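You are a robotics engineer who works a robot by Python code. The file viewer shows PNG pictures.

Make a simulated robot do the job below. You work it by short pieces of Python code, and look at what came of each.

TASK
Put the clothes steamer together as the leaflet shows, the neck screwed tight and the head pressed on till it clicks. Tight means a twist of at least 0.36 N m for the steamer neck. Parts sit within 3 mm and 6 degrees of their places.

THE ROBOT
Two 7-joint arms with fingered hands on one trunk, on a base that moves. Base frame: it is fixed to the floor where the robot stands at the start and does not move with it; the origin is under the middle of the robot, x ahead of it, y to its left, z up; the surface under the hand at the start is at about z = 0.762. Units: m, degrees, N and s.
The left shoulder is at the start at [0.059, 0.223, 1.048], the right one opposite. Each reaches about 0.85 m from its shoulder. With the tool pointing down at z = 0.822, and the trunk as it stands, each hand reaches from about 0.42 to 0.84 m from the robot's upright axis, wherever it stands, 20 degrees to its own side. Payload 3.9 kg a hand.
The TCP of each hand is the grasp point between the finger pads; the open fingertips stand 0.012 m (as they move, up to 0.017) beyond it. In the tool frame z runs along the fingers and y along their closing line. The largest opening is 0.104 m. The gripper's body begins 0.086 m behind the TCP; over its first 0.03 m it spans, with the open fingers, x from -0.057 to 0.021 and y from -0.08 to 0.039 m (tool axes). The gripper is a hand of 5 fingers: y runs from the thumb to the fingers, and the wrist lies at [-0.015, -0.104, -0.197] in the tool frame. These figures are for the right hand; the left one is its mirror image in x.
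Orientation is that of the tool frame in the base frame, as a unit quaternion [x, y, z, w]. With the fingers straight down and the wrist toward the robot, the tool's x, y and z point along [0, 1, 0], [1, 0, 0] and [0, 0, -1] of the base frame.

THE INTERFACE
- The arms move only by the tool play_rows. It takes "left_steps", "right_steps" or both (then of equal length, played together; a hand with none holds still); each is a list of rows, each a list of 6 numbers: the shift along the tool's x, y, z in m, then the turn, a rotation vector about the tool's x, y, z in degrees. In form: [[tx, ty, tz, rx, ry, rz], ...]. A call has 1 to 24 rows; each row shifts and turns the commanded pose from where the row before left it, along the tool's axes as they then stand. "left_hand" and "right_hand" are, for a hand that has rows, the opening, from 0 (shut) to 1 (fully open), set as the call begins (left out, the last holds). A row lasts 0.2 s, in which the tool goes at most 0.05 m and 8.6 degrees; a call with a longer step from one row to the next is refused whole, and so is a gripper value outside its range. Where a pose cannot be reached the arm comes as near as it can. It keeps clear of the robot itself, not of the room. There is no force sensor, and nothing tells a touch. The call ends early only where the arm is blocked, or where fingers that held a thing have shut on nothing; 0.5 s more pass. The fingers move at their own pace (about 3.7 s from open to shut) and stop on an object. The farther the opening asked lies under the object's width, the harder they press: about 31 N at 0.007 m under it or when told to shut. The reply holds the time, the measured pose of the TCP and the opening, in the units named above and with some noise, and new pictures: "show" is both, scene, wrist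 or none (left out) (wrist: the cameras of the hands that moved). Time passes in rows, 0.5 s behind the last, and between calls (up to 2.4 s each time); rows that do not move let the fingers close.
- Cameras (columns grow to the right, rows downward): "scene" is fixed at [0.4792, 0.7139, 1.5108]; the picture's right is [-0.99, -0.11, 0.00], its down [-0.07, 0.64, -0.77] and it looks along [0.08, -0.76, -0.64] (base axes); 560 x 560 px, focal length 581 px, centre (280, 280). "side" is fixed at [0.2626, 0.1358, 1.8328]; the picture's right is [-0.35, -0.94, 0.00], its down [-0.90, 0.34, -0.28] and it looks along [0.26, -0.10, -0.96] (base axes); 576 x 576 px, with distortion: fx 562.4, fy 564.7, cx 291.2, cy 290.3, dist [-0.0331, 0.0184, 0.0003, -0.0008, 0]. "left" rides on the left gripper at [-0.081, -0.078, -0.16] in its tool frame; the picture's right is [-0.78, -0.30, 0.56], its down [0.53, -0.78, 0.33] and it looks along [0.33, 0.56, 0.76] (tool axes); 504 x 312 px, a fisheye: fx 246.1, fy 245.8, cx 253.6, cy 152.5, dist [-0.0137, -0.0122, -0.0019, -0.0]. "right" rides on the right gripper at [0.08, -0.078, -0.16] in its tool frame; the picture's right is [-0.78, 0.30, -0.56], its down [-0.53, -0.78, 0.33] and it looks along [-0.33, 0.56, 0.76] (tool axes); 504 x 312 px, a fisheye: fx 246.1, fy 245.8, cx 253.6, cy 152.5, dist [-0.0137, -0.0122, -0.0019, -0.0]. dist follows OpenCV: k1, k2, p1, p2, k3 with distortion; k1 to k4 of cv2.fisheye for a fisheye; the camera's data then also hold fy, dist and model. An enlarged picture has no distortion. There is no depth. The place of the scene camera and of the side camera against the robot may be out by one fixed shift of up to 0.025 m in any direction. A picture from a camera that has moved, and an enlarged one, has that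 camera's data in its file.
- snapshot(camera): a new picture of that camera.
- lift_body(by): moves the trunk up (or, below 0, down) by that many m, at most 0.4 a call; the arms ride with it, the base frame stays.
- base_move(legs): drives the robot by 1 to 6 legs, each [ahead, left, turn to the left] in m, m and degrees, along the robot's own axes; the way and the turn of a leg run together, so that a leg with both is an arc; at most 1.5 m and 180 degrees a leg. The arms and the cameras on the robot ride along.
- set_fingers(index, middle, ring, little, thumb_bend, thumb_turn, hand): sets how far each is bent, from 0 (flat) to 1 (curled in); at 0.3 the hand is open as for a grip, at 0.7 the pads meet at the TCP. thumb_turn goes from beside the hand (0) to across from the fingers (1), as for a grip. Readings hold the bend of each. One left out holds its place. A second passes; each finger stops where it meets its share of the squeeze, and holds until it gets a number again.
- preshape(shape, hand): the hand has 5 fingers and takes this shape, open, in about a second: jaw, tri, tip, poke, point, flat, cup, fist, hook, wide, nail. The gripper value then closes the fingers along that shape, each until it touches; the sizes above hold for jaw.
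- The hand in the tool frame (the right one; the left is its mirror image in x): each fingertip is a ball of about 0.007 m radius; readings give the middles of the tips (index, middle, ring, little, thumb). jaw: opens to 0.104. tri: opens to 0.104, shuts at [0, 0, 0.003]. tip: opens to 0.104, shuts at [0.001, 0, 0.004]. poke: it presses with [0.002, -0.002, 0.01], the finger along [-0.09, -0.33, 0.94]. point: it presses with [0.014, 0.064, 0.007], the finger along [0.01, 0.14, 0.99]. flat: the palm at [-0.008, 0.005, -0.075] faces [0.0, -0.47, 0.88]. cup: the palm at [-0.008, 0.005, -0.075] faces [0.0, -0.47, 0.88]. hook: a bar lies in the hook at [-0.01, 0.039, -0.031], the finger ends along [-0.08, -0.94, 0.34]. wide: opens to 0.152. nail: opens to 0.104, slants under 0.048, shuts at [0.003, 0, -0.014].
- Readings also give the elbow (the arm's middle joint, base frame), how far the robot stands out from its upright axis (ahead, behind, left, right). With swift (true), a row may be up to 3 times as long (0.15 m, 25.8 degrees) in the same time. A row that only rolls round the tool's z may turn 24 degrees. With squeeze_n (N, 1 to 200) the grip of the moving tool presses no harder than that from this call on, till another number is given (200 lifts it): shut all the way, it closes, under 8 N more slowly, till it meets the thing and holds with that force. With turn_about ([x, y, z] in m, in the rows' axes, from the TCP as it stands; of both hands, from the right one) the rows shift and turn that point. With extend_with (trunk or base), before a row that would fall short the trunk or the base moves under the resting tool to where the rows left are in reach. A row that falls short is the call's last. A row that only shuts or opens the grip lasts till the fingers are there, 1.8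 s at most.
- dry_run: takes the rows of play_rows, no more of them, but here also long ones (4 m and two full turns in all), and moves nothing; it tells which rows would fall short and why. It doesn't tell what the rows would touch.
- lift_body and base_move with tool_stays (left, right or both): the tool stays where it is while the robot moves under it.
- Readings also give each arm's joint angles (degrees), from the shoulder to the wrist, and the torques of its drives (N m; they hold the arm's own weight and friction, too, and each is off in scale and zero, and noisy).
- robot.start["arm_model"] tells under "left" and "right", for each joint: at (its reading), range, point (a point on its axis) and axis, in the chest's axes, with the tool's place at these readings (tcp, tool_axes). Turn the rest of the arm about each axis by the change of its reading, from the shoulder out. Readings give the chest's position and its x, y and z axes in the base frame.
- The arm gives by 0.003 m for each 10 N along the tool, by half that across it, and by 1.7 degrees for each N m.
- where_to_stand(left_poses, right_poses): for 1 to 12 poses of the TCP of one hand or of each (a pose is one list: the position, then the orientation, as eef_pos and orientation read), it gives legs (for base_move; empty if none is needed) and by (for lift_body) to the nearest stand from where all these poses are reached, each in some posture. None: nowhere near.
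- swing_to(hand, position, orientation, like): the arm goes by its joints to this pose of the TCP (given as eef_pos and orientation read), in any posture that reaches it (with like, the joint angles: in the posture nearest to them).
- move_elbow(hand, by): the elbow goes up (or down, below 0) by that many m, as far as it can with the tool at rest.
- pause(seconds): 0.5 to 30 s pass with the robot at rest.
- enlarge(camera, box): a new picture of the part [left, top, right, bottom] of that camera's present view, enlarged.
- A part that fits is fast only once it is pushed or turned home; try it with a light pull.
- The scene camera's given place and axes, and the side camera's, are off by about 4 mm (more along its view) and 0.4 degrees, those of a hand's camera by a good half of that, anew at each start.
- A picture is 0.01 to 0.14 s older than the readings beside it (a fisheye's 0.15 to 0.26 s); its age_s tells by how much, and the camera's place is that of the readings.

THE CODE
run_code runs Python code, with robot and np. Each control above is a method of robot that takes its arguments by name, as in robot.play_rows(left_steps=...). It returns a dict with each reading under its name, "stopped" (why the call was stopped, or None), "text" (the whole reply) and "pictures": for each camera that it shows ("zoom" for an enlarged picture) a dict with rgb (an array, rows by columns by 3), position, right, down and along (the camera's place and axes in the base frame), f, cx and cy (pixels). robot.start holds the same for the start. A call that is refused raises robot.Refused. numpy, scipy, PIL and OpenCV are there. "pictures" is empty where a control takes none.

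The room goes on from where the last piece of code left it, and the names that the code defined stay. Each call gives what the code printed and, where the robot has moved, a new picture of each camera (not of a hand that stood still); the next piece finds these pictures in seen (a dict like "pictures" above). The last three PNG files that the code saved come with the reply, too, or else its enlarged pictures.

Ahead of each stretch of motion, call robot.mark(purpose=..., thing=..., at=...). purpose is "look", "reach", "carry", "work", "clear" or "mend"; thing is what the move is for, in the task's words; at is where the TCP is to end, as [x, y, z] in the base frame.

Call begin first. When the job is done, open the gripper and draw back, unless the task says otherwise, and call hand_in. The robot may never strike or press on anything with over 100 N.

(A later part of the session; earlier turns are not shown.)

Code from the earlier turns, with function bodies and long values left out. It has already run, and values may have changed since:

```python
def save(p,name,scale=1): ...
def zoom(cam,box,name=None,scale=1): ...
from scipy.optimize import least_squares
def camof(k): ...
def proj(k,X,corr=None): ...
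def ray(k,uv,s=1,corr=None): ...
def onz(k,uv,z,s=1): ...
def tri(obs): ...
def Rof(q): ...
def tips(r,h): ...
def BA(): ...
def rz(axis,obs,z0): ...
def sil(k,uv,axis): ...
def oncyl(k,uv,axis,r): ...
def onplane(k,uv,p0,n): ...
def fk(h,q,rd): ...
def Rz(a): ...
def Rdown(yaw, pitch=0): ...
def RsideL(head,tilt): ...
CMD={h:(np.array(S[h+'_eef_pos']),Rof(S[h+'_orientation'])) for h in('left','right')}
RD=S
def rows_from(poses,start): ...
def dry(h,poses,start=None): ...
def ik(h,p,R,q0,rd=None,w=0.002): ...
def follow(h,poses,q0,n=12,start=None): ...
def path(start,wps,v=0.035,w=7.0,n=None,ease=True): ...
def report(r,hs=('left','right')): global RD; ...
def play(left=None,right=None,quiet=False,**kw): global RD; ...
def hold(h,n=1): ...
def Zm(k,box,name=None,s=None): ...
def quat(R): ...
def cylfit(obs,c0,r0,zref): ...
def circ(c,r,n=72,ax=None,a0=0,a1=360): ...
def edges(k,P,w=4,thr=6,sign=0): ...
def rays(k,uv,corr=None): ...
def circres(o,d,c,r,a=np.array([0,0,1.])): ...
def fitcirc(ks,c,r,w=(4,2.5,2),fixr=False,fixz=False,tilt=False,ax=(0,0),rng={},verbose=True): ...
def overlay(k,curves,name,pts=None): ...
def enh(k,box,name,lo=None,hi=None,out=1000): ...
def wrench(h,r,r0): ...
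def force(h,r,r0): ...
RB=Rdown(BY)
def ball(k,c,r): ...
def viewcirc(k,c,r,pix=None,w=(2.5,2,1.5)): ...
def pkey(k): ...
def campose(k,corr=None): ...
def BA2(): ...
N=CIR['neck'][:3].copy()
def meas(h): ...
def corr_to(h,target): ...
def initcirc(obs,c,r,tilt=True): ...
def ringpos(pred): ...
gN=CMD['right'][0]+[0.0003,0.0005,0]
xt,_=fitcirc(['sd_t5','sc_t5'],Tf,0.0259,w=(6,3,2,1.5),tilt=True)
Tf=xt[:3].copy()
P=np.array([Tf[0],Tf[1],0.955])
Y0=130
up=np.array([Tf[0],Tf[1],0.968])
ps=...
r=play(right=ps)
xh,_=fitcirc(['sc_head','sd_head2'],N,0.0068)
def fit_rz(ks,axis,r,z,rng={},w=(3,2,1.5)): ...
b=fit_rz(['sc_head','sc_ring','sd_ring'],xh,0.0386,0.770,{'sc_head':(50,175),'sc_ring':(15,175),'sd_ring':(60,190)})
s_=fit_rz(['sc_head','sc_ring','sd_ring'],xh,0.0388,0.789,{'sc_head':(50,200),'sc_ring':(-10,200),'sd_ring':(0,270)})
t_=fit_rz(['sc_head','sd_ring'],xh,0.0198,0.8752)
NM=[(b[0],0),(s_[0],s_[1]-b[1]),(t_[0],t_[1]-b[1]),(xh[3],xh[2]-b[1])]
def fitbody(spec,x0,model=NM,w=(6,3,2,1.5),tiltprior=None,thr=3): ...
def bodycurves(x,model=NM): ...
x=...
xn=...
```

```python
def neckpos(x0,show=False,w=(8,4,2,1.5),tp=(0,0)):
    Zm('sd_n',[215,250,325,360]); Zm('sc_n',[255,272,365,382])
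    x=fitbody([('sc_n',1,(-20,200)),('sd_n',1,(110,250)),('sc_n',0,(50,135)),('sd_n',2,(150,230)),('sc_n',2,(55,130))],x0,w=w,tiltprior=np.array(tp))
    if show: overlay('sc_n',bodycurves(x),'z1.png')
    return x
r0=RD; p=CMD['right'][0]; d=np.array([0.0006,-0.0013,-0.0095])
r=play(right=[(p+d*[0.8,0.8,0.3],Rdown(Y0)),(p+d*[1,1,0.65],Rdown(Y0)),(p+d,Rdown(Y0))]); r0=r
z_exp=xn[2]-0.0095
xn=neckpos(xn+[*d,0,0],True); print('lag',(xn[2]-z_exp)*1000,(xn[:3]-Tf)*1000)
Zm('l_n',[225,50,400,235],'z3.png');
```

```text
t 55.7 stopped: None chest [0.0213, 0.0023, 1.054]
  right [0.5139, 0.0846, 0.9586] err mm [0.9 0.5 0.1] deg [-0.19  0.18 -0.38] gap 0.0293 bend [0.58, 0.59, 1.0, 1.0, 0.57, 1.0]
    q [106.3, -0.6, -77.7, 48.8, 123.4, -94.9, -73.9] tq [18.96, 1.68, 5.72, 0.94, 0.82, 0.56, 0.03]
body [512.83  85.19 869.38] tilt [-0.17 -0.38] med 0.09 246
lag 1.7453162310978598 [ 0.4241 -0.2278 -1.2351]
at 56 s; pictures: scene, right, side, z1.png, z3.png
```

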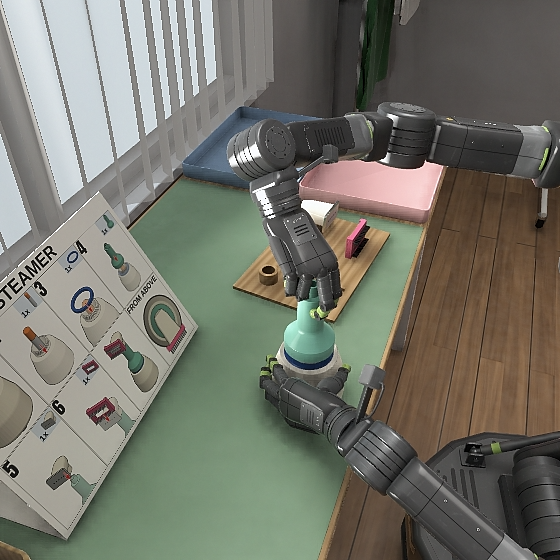

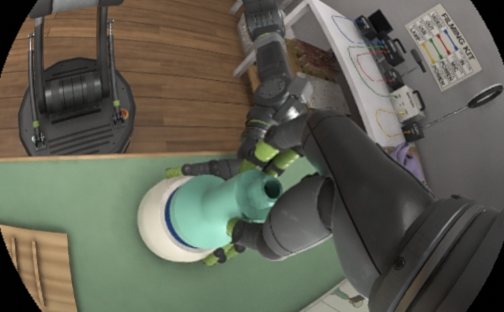

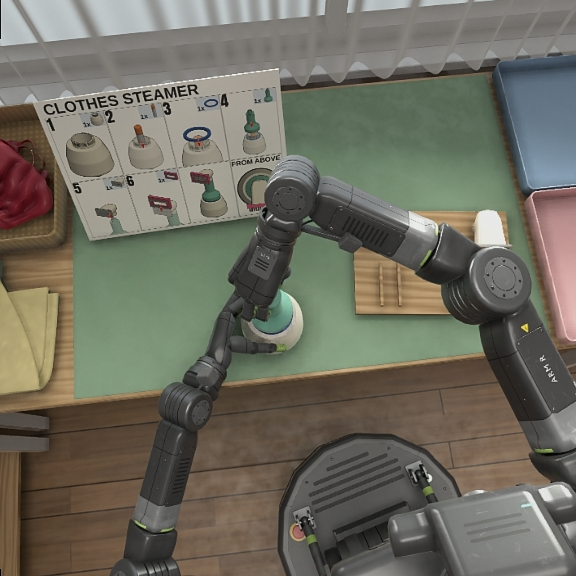

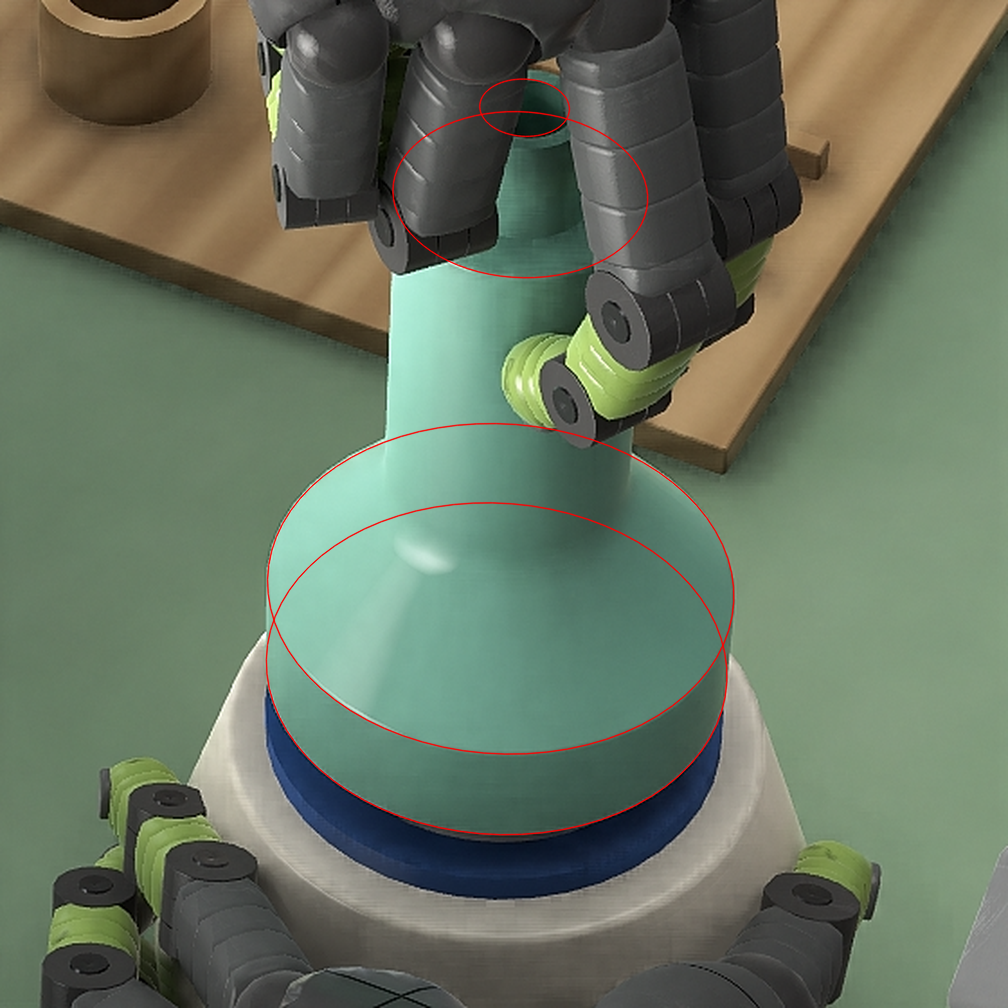

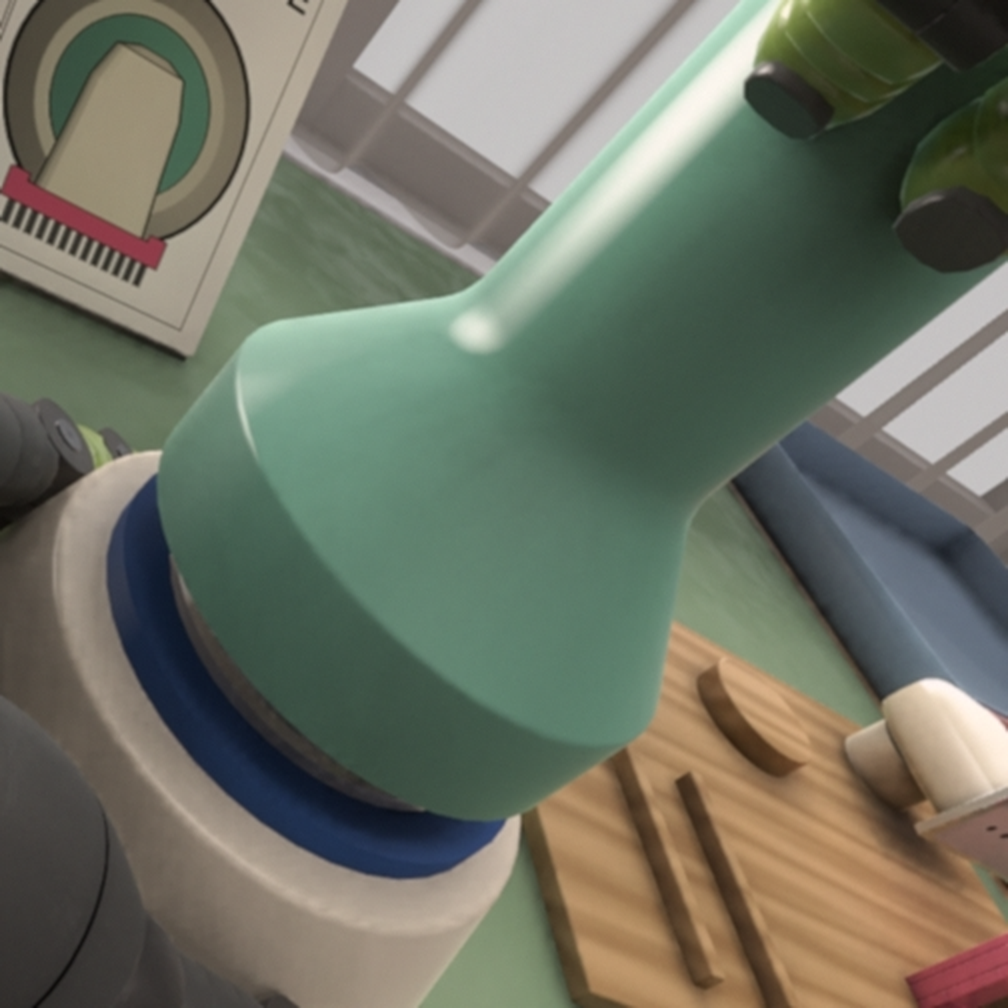

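```python
for i in range(3):
    p=CMD['right'][0]; z0=xn[2]
    r=play(right=[(p+[0,0,-0.0022],Rdown(Y0)),(p+[0,0,-0.004],Rdown(Y0))])
    xn=neckpos(xn+[0,0,-0.002,0,0],True); print('went',(z0-xn[2])*1000,force('right',r,r0),(xn[:3]-Tf)*1000)
    if z0-xn[2]<0.0028: break
Zm('l_n',[225,50,400,235],'z3.png');
```

```text
t 56.4 stopped: None chest [0.0223, 0.0014, 1.0545]
  right [0.5114, 0.0832, 0.9564] err mm [-1.6 -0.9  1.9] deg [-0.08  0.22 -0.38] gap 0.0293 bend [0.58, 0.59, 1.0, 1.0, 0.57, 1.0]
    q [106.0, -0.4, -77.7, 49.2, 123.2, -94.6, -73.9] tq [18.04, 2.89, 4.83, 0.36, 0.32, -0.02, 0.01]
body [511.97  84.47 866.26] tilt [ 0.19 -0.33] med 0.1 257
went 3.119407539263319 [ 0.2 -3.  -1.7] [-0.4302 -0.9481 -4.3545]
t 57.0 stopped: None chest [0.0213, 0.0025, 1.0542]
  right [0.5113, 0.0832, 0.956] err mm [-1.7 -0.9  5.5] deg [ 0.11  0.04 -0.01] gap 0.0294 bend [0.58, 0.59, 1.0, 1.0, 0.57, 1.0]
    q [105.8, -0.5, -77.6, 48.9, 123.1, -94.8, -74.4] tq [15.06, 2.37, 2.71, -0.22, -0.26, -0.4, -0.17]
body [512.07  85.31 866.86] tilt [ 0.09 -0.24] med 0.07 244
went -0.5948092592384935 [-0.4 -3.8 -8.3] [-0.3361 -0.1115 -3.7597]
at 57 s; pictures: scene, right, side, z1.png, z3.png
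```

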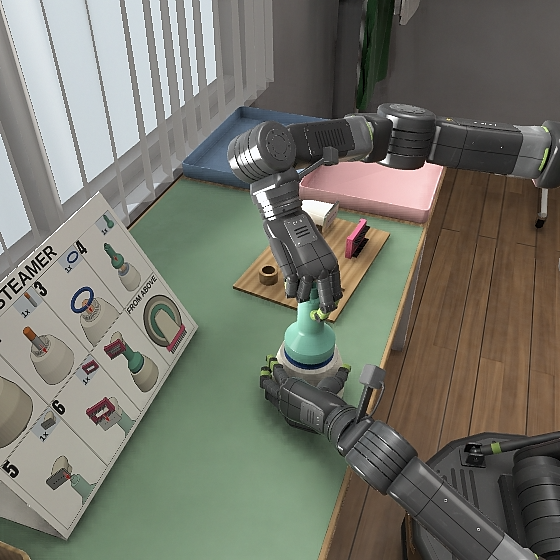

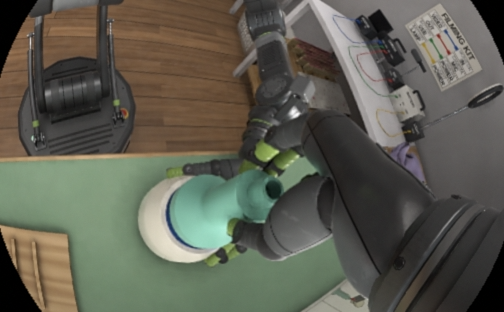

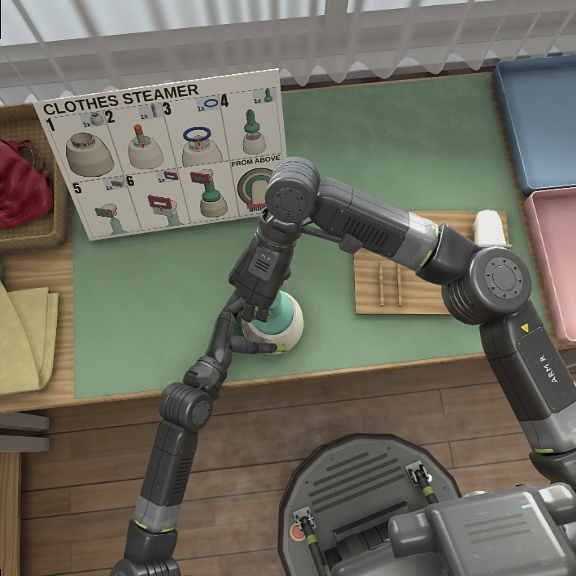

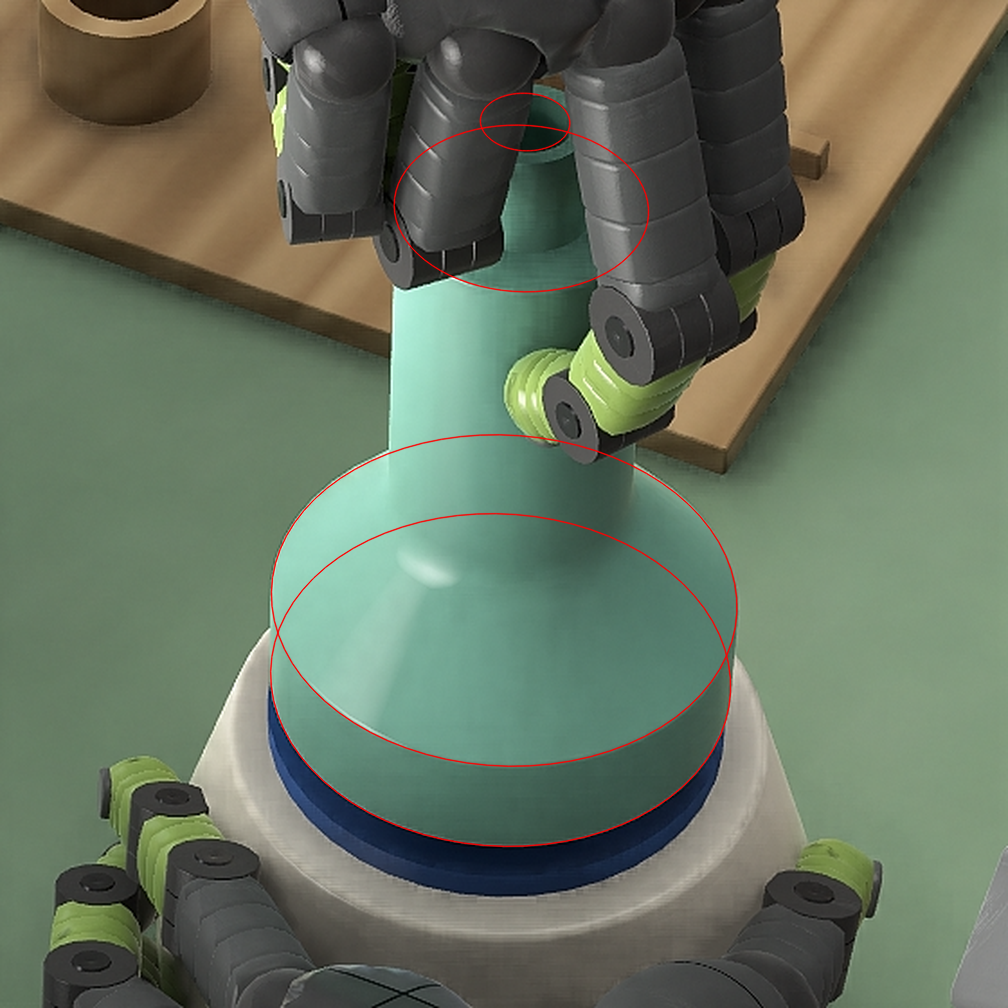

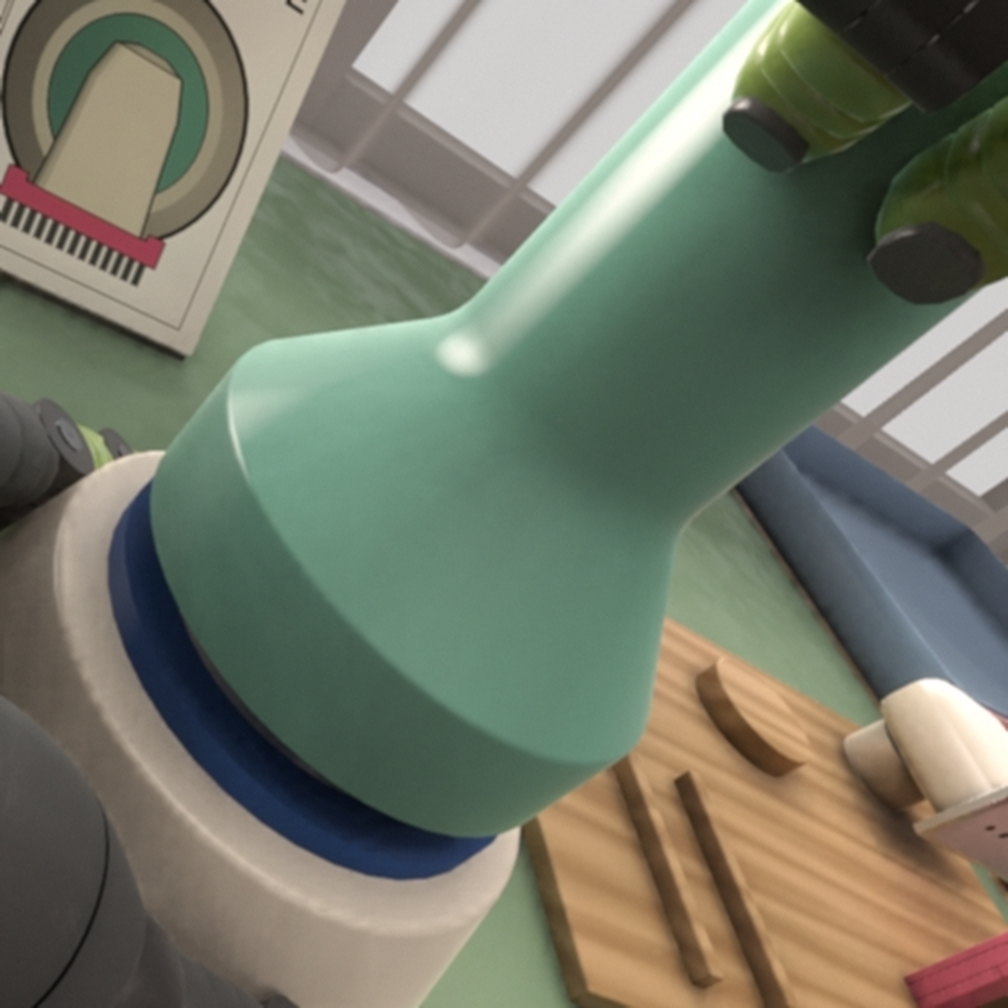

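```python
def roll(y0,y1,p1=None,step=14):
    p0=CMD['right'][0]; p1=p0 if p1 is None else np.array(p1)
    n=int(np.ceil(abs(y1-y0)/step))+2; wt=np.ones(n); wt[0]=wt[-1]=0.28; wt[1]=wt[-2]=0.58
    u=np.cumsum(wt)/wt.sum(); ps=[(p1,Rdown(y0+(y1-y0)*a)) for a in u]
    if abs(y1-y0)*(u[1]-u[0])<8.5: ps[0]=((p0+p1)/2,ps[0][1])
    return ps
_rf=rows_from
def rows_from(poses,start): return [[0.0 if abs(v)<1e-9 else v for v in row] for row in _rf(poses,start)]
Y1=-30
AX=np.array([0.5125,0.0851,CMD['right'][0][2]+0.0005])
robot.mark(purpose='work',thing='steamer neck',at=AX.tolist())
r=play(right=roll(Y0,Y1,AX,step=12)); report(r,['left']); print(r['right_fingertips'])
Zm('l_n',[225,50,400,235],'z3.png'); Zm('sd_n',[215,250,325,360],'z2.png'); Zm('sc_n',[255,272,365,382],'z1.png');
```

```text
t 60.7 stopped: None chest [0.0204, 0.0003, 1.0536]
  right [0.5121, 0.0821, 0.9556] err mm [-0.4 -3.   4.6] deg [ 0.06 -0.1   0.26] gap 0.0293 bend [0.58, 0.59, 1.0, 1.0, 0.57, 1.0]
    q [124.9, -4.9, -100.0, 81.5, 82.4, -96.9, 112.3] tq [12.46, 3.34, 3.94, -2.19, -0.41, 0.26, -0.07]
t 60.7 stopped: None chest [0.0204, 0.0003, 1.0536]
  left [0.5137, 0.0876, 0.821] err mm [1.2 4.1 2. ] deg [-0.01 -0.2   0.14] gap 0.0979 bend [0.29, 0.29, 0.29, 0.31, 0.36, 0.97]
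    q [29.2, 42.8, -29.1, 110.5, 75.7, -32.3, 49.1] tq [9.19, 5.05, 2.72, 6.04, 0.16, 0.17, -0.38]
[[0.0092, 0.0221, 0.0036], [-0.0089, 0.022, 0.0025], [-0.0243, -0.0032, -0.0661], [-0.0375, -0.0051, -0.0695], [0.0001, -0.0255, 0.003]]
at 61 s; pictures: scene, right, side, z3.png, z2.png, z1.png
```

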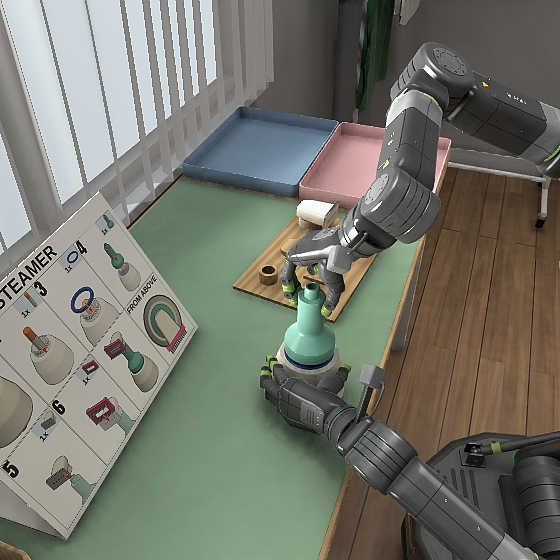

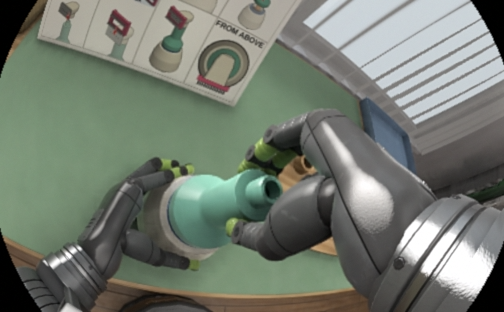

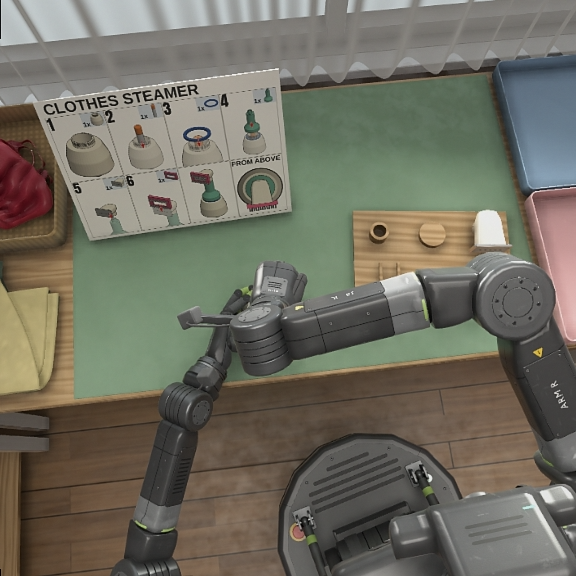

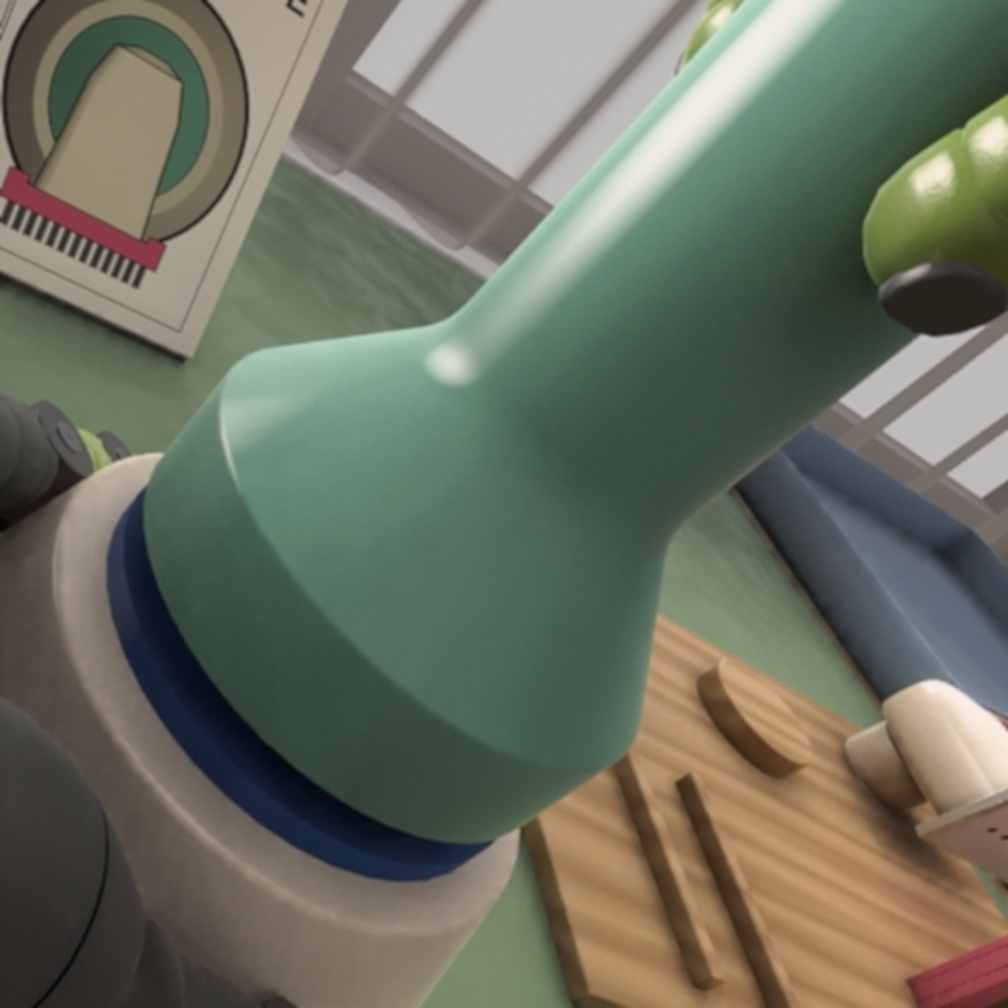

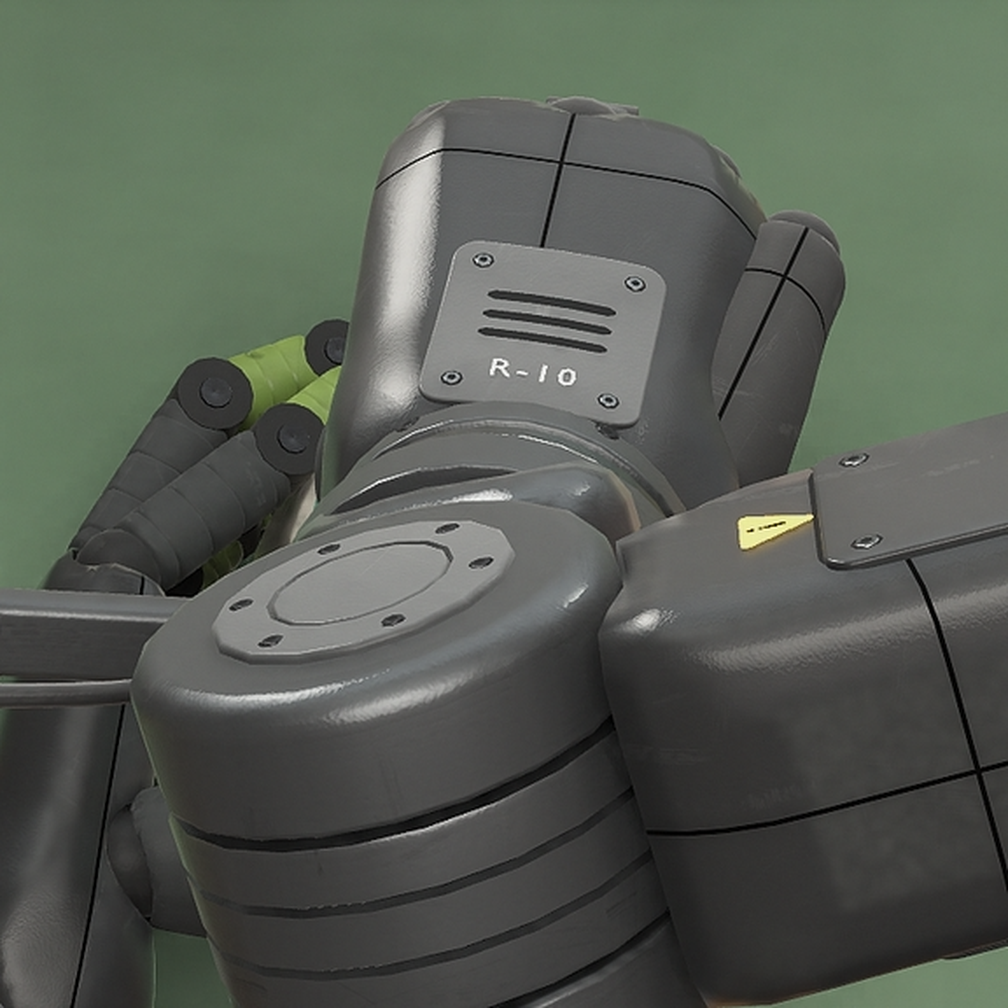

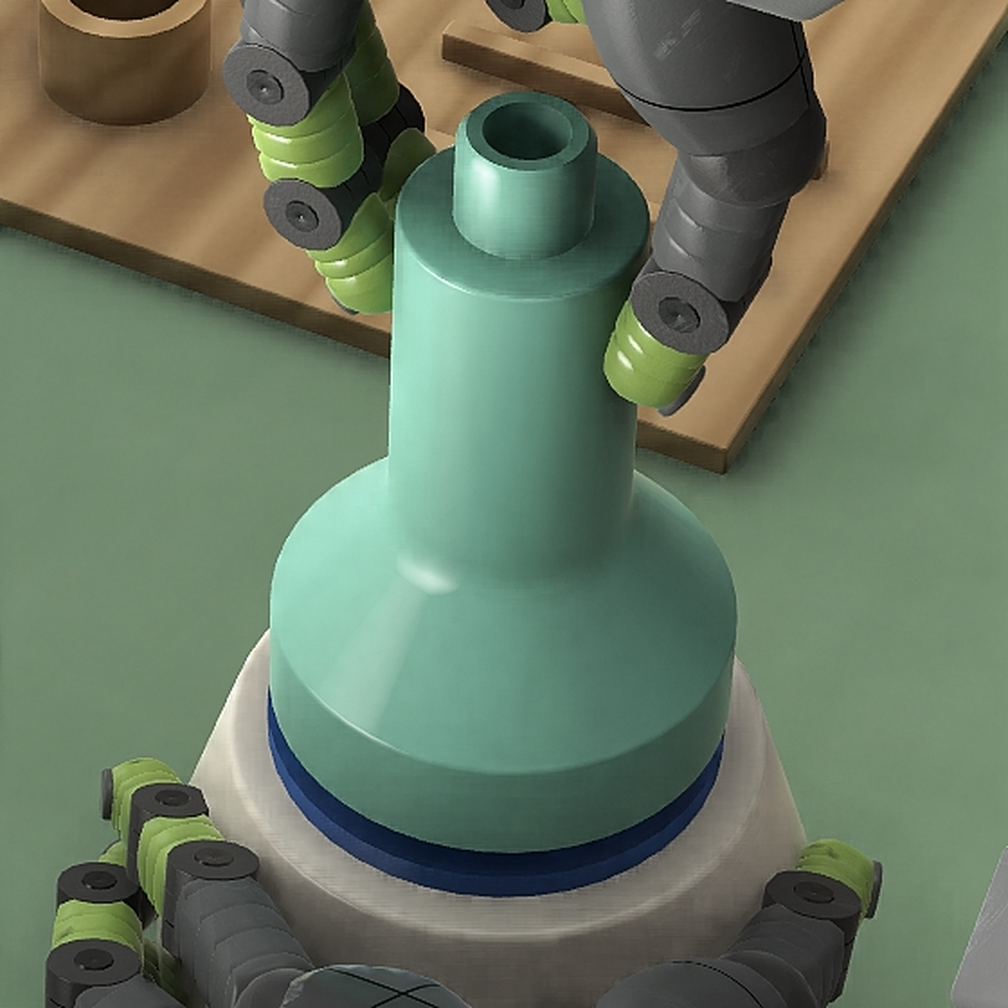

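```python
def neckz(z0,new=True):
    if new: Zm('sc_n',[255,272,365,382],'z1.png')
    k='sc_n'
    xb,_=fitcirc([k],[0.5120,0.0842,0.8535],0.0392,w=(4,2,1.5),fixz=True,fixr=True,rng={k:(40,150)},verbose=False)
    xs,_=fitcirc([k],[0.5122,0.0852,0.852],0.0461,w=(3,2,1.5),fixz=True,fixr=True,rng={k:(20,165)},verbose=False)
    x=np.array([xs[0],z0]); y=0.0852
    for ww in(5,3,1.5):
        D=[(rays(k,edges(k,circ([x[0],y,x[1]+NM[i][1]],NM[i][0],60,None,*rg),ww,thr=3)),i) for i,rg in((1,(-20,200)),)]
        x=least_squares(lambda v:np.concatenate([circres(*od,np.array([v[0],y,v[1]+NM[i][1]]),NM[i][0])*1000 for od,i in D]),x,loss='cauchy',f_scale=.3,x_scale=.001).x
    print('ring',(xb[:2]*1000).round(2),'shoulder',(xs[:2]*1000).round(2),'neck x,z',(x*1000).round(2)); return x[1]
zn=neckz(0.8652,False)
def rewind(y0,y1,zn):
    p=np.array([0.5125,0.0851,zn+0.0885])
    robot.mark(purpose='work',thing='steamer neck',at=p.tolist())
    play(right=[(p,Rdown(y0))],right_hand=0.5,quiet=True); assert RD['right_finger_gap']>0.045,RD['text']
    r=play(right=roll(y0,y1,step=20),quiet=True); assert not r['stopped']
    r=play(right=hold('right',1),right_hand=0); return r
def stroke(y0,y1,step=14):
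    r=play(right=roll(y0,y1,CMD['right'][0]+[0,0,-0.0005-0.003*abs(y1-y0)/360],step=step)); print(r['right_fingertips']); return r
rewind(Y1,Y0,zn); zn=neckz(zn)
stroke(Y0,Y1); zn=neckz(zn-0.0013)
Zm('l_n',[225,50,400,235],'z3.png');
```

```text
ring [512.51  84.02] shoulder [512.16  85.47] neck x,z [512.06 865.39]
Traceback (most recent call last):
  File "code42", line 21, in <module>
    rewind(Y1,Y0,zn); zn=neckz(zn)
    ~~~~~~^^^^^^^^^^
  File "code42", line 16, in rewind
    play(right=[(p,Rdown(y0))],right_hand=0.5,quiet=True); assert RD['right_finger_gap']>0.045,RD['text']
                                                                  ^^^^^^^^^^^^^^^^^^^^^^^^^^^^
AssertionError: time_s: 61.4
left_eef_pos: [0.5136, 0.0875, 0.8209]
left_orientation: [0.58, 0.579, -0.404, 0.407]
left_finger_gap: 0.0986
left_shape: wide
left_bend: [0.32, 0.29, 0.28, 0.35, 0.36, 0.97]
left_fingertips: [[-0.0062, 0.0583, 0.0034], [0.011, 0.0601, 0.0036], [0.0265, 0.0621, -0.0003], [0.0431, 0.0537, -0.0167], [-0.0004, -0.0604, 0.0001]]
left_joint angles: [29.2, 42.8, -29.0, 110.7, 75.7, -32.4, 49.2]
left_joint torques: [9.42, 6.08, 2.94, 5.69, 0.12, 0.33, -0.38]
left_elbow: [0.1546, 0.4398, 0.8233]
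right_eef_pos: [0.5123, 0.0829, 0.9542]
right_orientation: [0.865, 0.502, 0.0, 0.0]
right_finger_gap: 0.036
right_shape: tri
right_bend: [0.56, 0.57, 1.0, 1.0, 0.55, 1.0]
right_fingertips: [[0.0091, 0.0253, 0.004], [-0.0087, 0.0235, 0.0035], [-0.0243, -0.0032, -0.0661], [-0.0375, -0.0051, -0.0695], [0.0002, -0.0276, 0.0035]]
right_joint angles: [123.7, -4.6, -98.5, 81.5, 80.9, -98.3, 112.1]
right_joint torques: [14.96, 3.19, 5.32, -2.0, -0.63, 0.06, -0.01]
right_elbow: [0.3582, -0.1791, 1.1797]
right joints allow a turn about the tool's z of: [40.0, -180.0]
trunk travel left (down, up): [-0.173, 0.219]
robot x, y, heading: [-0.0004, 0.0017, -0.2]
stands out: [0.589, 0.425, 0.52, 0.28]
chest position: [0.0206, 0.0019, 1.0528]
chest axes: [[0.9851, -0.0003, -0.1722], [-0.0001, 1.0, -0.0019], [0.1722, 0.0018, 0.9851]]
at 61 s; pictures: scene, right, side
```

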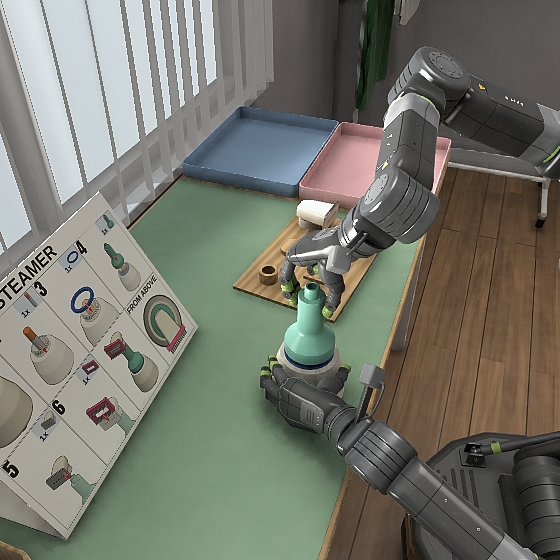

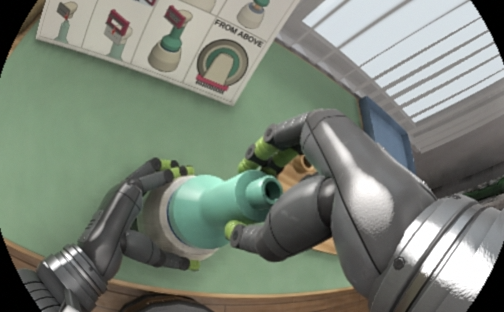

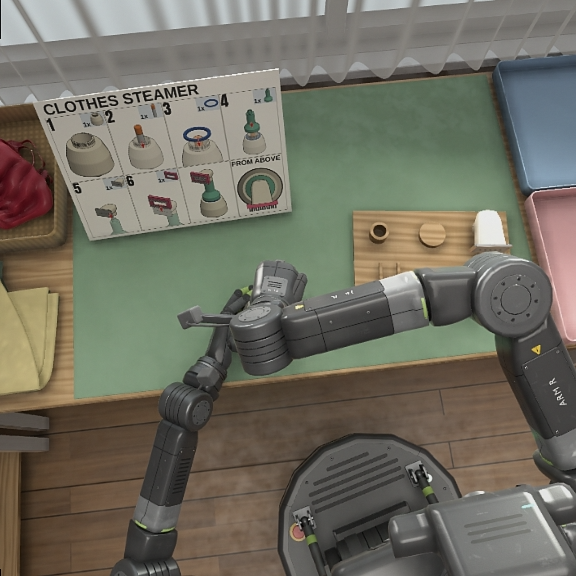

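```python
def rewind(y0,y1,zn,opened=False):
    p=np.array([0.5125,0.0855,zn+0.0885])
    robot.mark(purpose='work',thing='steamer neck',at=p.tolist())
    if not opened:
        play(right=hold('right',1),right_hand=0.5,quiet=True); assert RD['right_finger_gap']>0.042,RD['text']
    r=play(right=roll(y0,y1,p,step=20),quiet=True); assert not r['stopped']
    r=play(right=hold('right',1),right_hand=0); return r
rewind(Y1,Y0,zn,True); zn=neckz(zn)
stroke(Y0,Y1); zn=neckz(zn-0.0013)
Zm('l_n',[225,50,400,235],'z3.png');
```

```text
t 65.5 stopped: None chest [0.022, 0.0013, 1.055]
  right [0.5125, 0.0837, 0.9551] err mm [ 0.  -1.8  1.2] deg [-0.15  0.07 -0.01] gap 0.0306 bend [0.58, 0.58, 0.98, 0.99, 0.57, 1.0]
    q [103.2, -1.2, -72.0, 49.0, 117.3, -97.0, -73.0] tq [19.32, 0.63, 5.54, 1.01, 0.69, 0.51, -0.06]
ring [512.52  84.  ] shoulder [512.14  85.48] neck x,z [512.04 865.41]
t 68.7 stopped: None chest [0.02, 0.0021, 1.0537]
  right [0.5113, 0.0853, 0.9534] err mm [-1.2 -0.2  1.3] deg [ 0.11 -0.2   0.  ] gap 0.0292 bend [0.58, 0.58, 1.0, 1.0, 0.58, 1.0]
    q [122.0, -4.6, -96.8, 81.4, 78.9, -99.9, 112.3] tq [14.28, 3.87, 4.64, -2.48, -0.38, -0.45, -0.01]
[[0.0088, 0.0214, 0.004], [-0.0094, 0.0225, 0.0032], [-0.0251, -0.0033, -0.0659], [-0.0371, -0.0054, -0.0692], [-0.0008, -0.0241, 0.0025]]
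ring [512.5  84. ] shoulder [512.14  85.46] neck x,z [512.03 864.09]
at 69 s; pictures: scene, right, side, z1.png, z3.png
```

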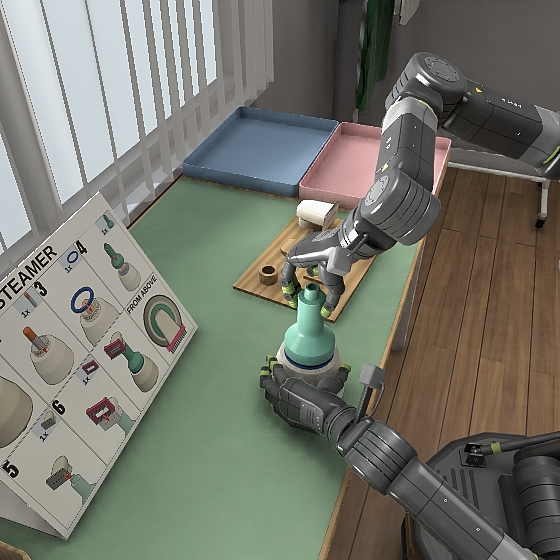

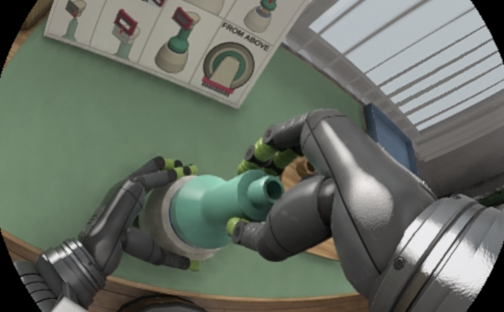

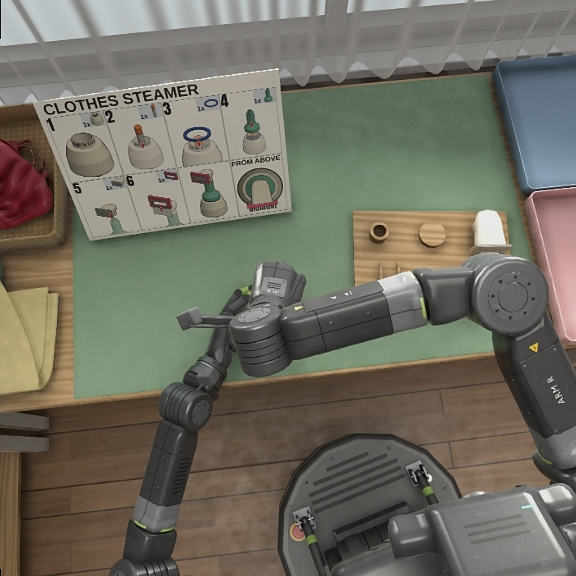

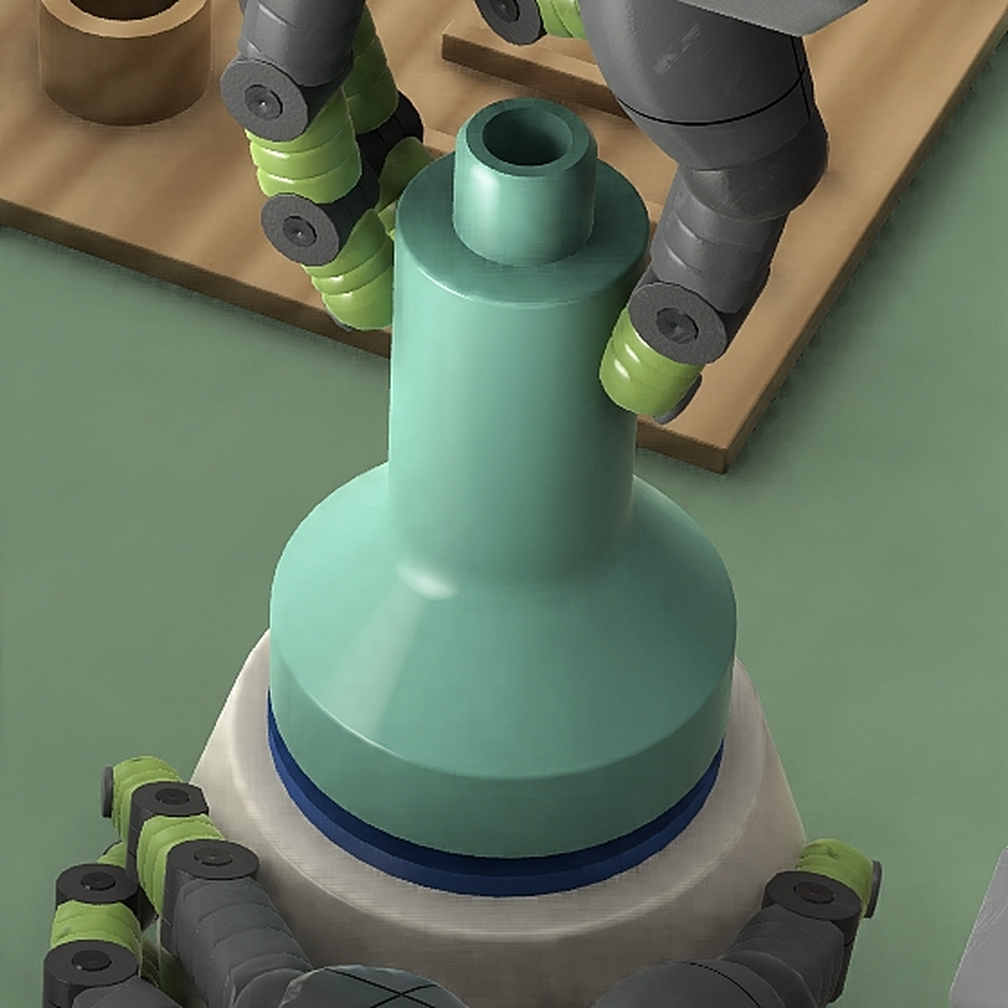

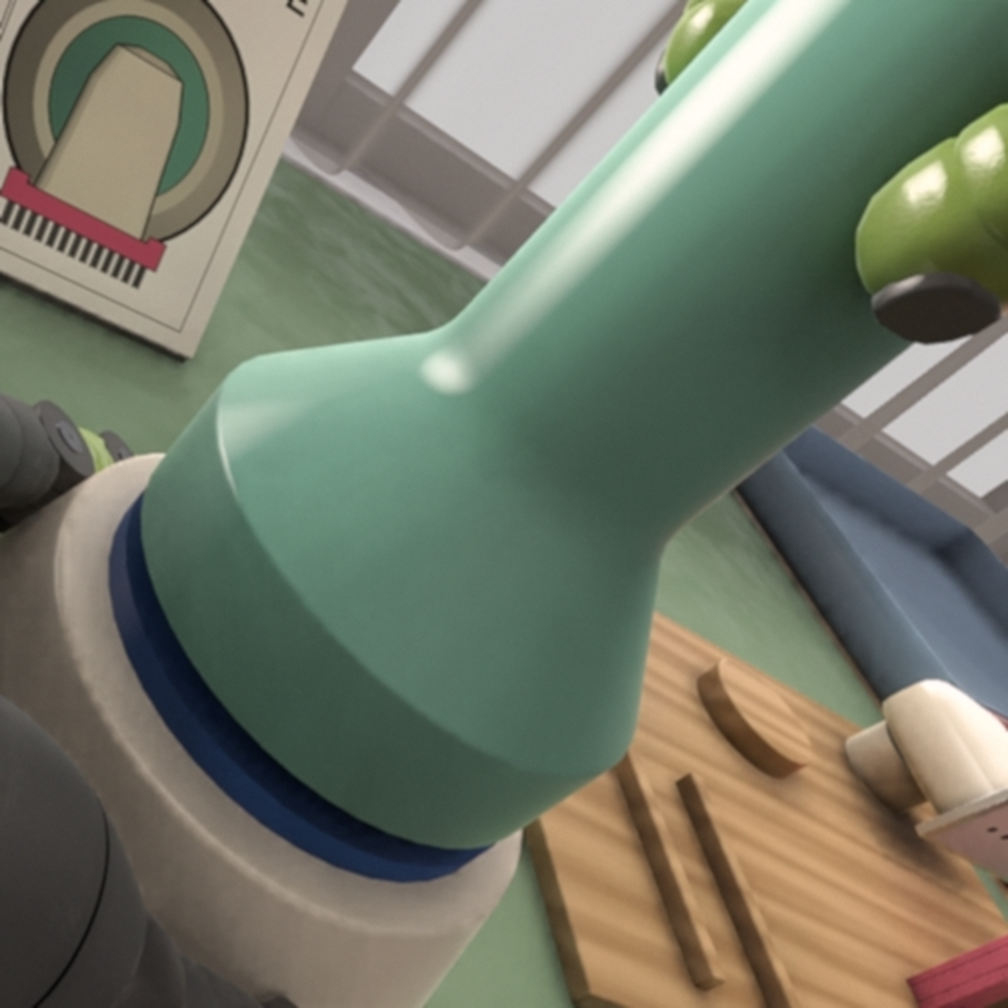

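```python
yprev=Y1; Y0,Y1=135,-45
for i in range(2):
    z0=zn
    rewind(yprev,Y0,zn); r=stroke(Y0,Y1,15); yprev=Y1; zn=neckz(zn-0.0014)
    if z0-zn<0.00135 or r['stopped']: break
Zm('l_n',[225,50,400,235],'z3.png'); Zm('l_n2',[235,150,315,230],'z2.png');
```

```text
t 74.6 stopped: None chest [0.0217, 0.0018, 1.0528]
  right [0.5123, 0.0834, 0.9526] err mm [-0.2 -2.1  0. ] deg [0.17 0.19 0.03] gap 0.0298 bend [0.58, 0.59, 0.98, 0.99, 0.56, 1.0]
    q [105.2, -2.9, -75.8, 45.3, 121.7, -98.9, -79.4] tq [19.59, 1.06, 5.37, -0.02, 0.83, 0.44, -0.07]
t 77.9 stopped: None chest [0.0214, 0.0025, 1.0553]
  right [0.5125, 0.0844, 0.9517] err mm [ 0.  -1.1  1.1] deg [ 0.09 -0.21  0.03] gap 0.0286 bend [0.58, 0.58, 1.0, 1.0, 0.56, 1.0]
    q [121.5, -9.4, -97.6, 73.4, 82.7, -106.8, 122.0] tq [15.16, 3.28, 5.42, -1.95, 0.06, -0.61, -0.15]
[[0.0088, 0.0229, 0.0048], [-0.009, 0.0218, 0.0036], [-0.025, -0.0042, -0.065], [-0.0372, -0.0048, -0.0701], [0.0014, -0.0242, 0.0036]]
ring [512.46  83.95] shoulder [512.05  85.42] neck x,z [511.97 862.72]
t 84.0 stopped: None chest [0.0198, 0.0014, 1.0547]
  right [0.5123, 0.0844, 0.9507] err mm [-0.2 -1.1 -0.5] deg [0.   0.   0.18] gap 0.0288 bend [0.59, 0.59, 0.99, 1.0, 0.56, 1.0]
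    q [105.0, -3.0, -76.1, 45.2, 121.5, -98.7, -79.6] tq [20.61, 2.27, 5.63, 0.5, 0.7, 0.63, -0.02]
t 87.2 stopped: None chest [0.0209, 0.0025, 1.0539]
  right [0.5126, 0.0829, 0.9493] err mm [ 0.1 -2.6  0.1] deg [ 0.3  -0.12 -0.23] gap 0.0281 bend [0.59, 0.59, 1.0, 1.0, 0.55, 1.0]
    q [122.5, -9.5, -99.3, 73.5, 84.4, -105.3, 122.4] tq [15.78, 3.53, 5.49, -1.46, 0.01, -0.38, -0.04]
[[0.0096, 0.0208, 0.0044], [-0.0072, 0.0225, 0.0038], [-0.0249, -0.0048, -0.0651], [-0.0375, -0.0062, -0.0699], [-0.0007, -0.0249, 0.0029]]
ring [512.42  83.92] shoulder [512.02  85.4 ] neck x,z [511.93 861.25]
at 87 s; pictures: scene, right, left, side, z1.png, z3.png, z2.png
```

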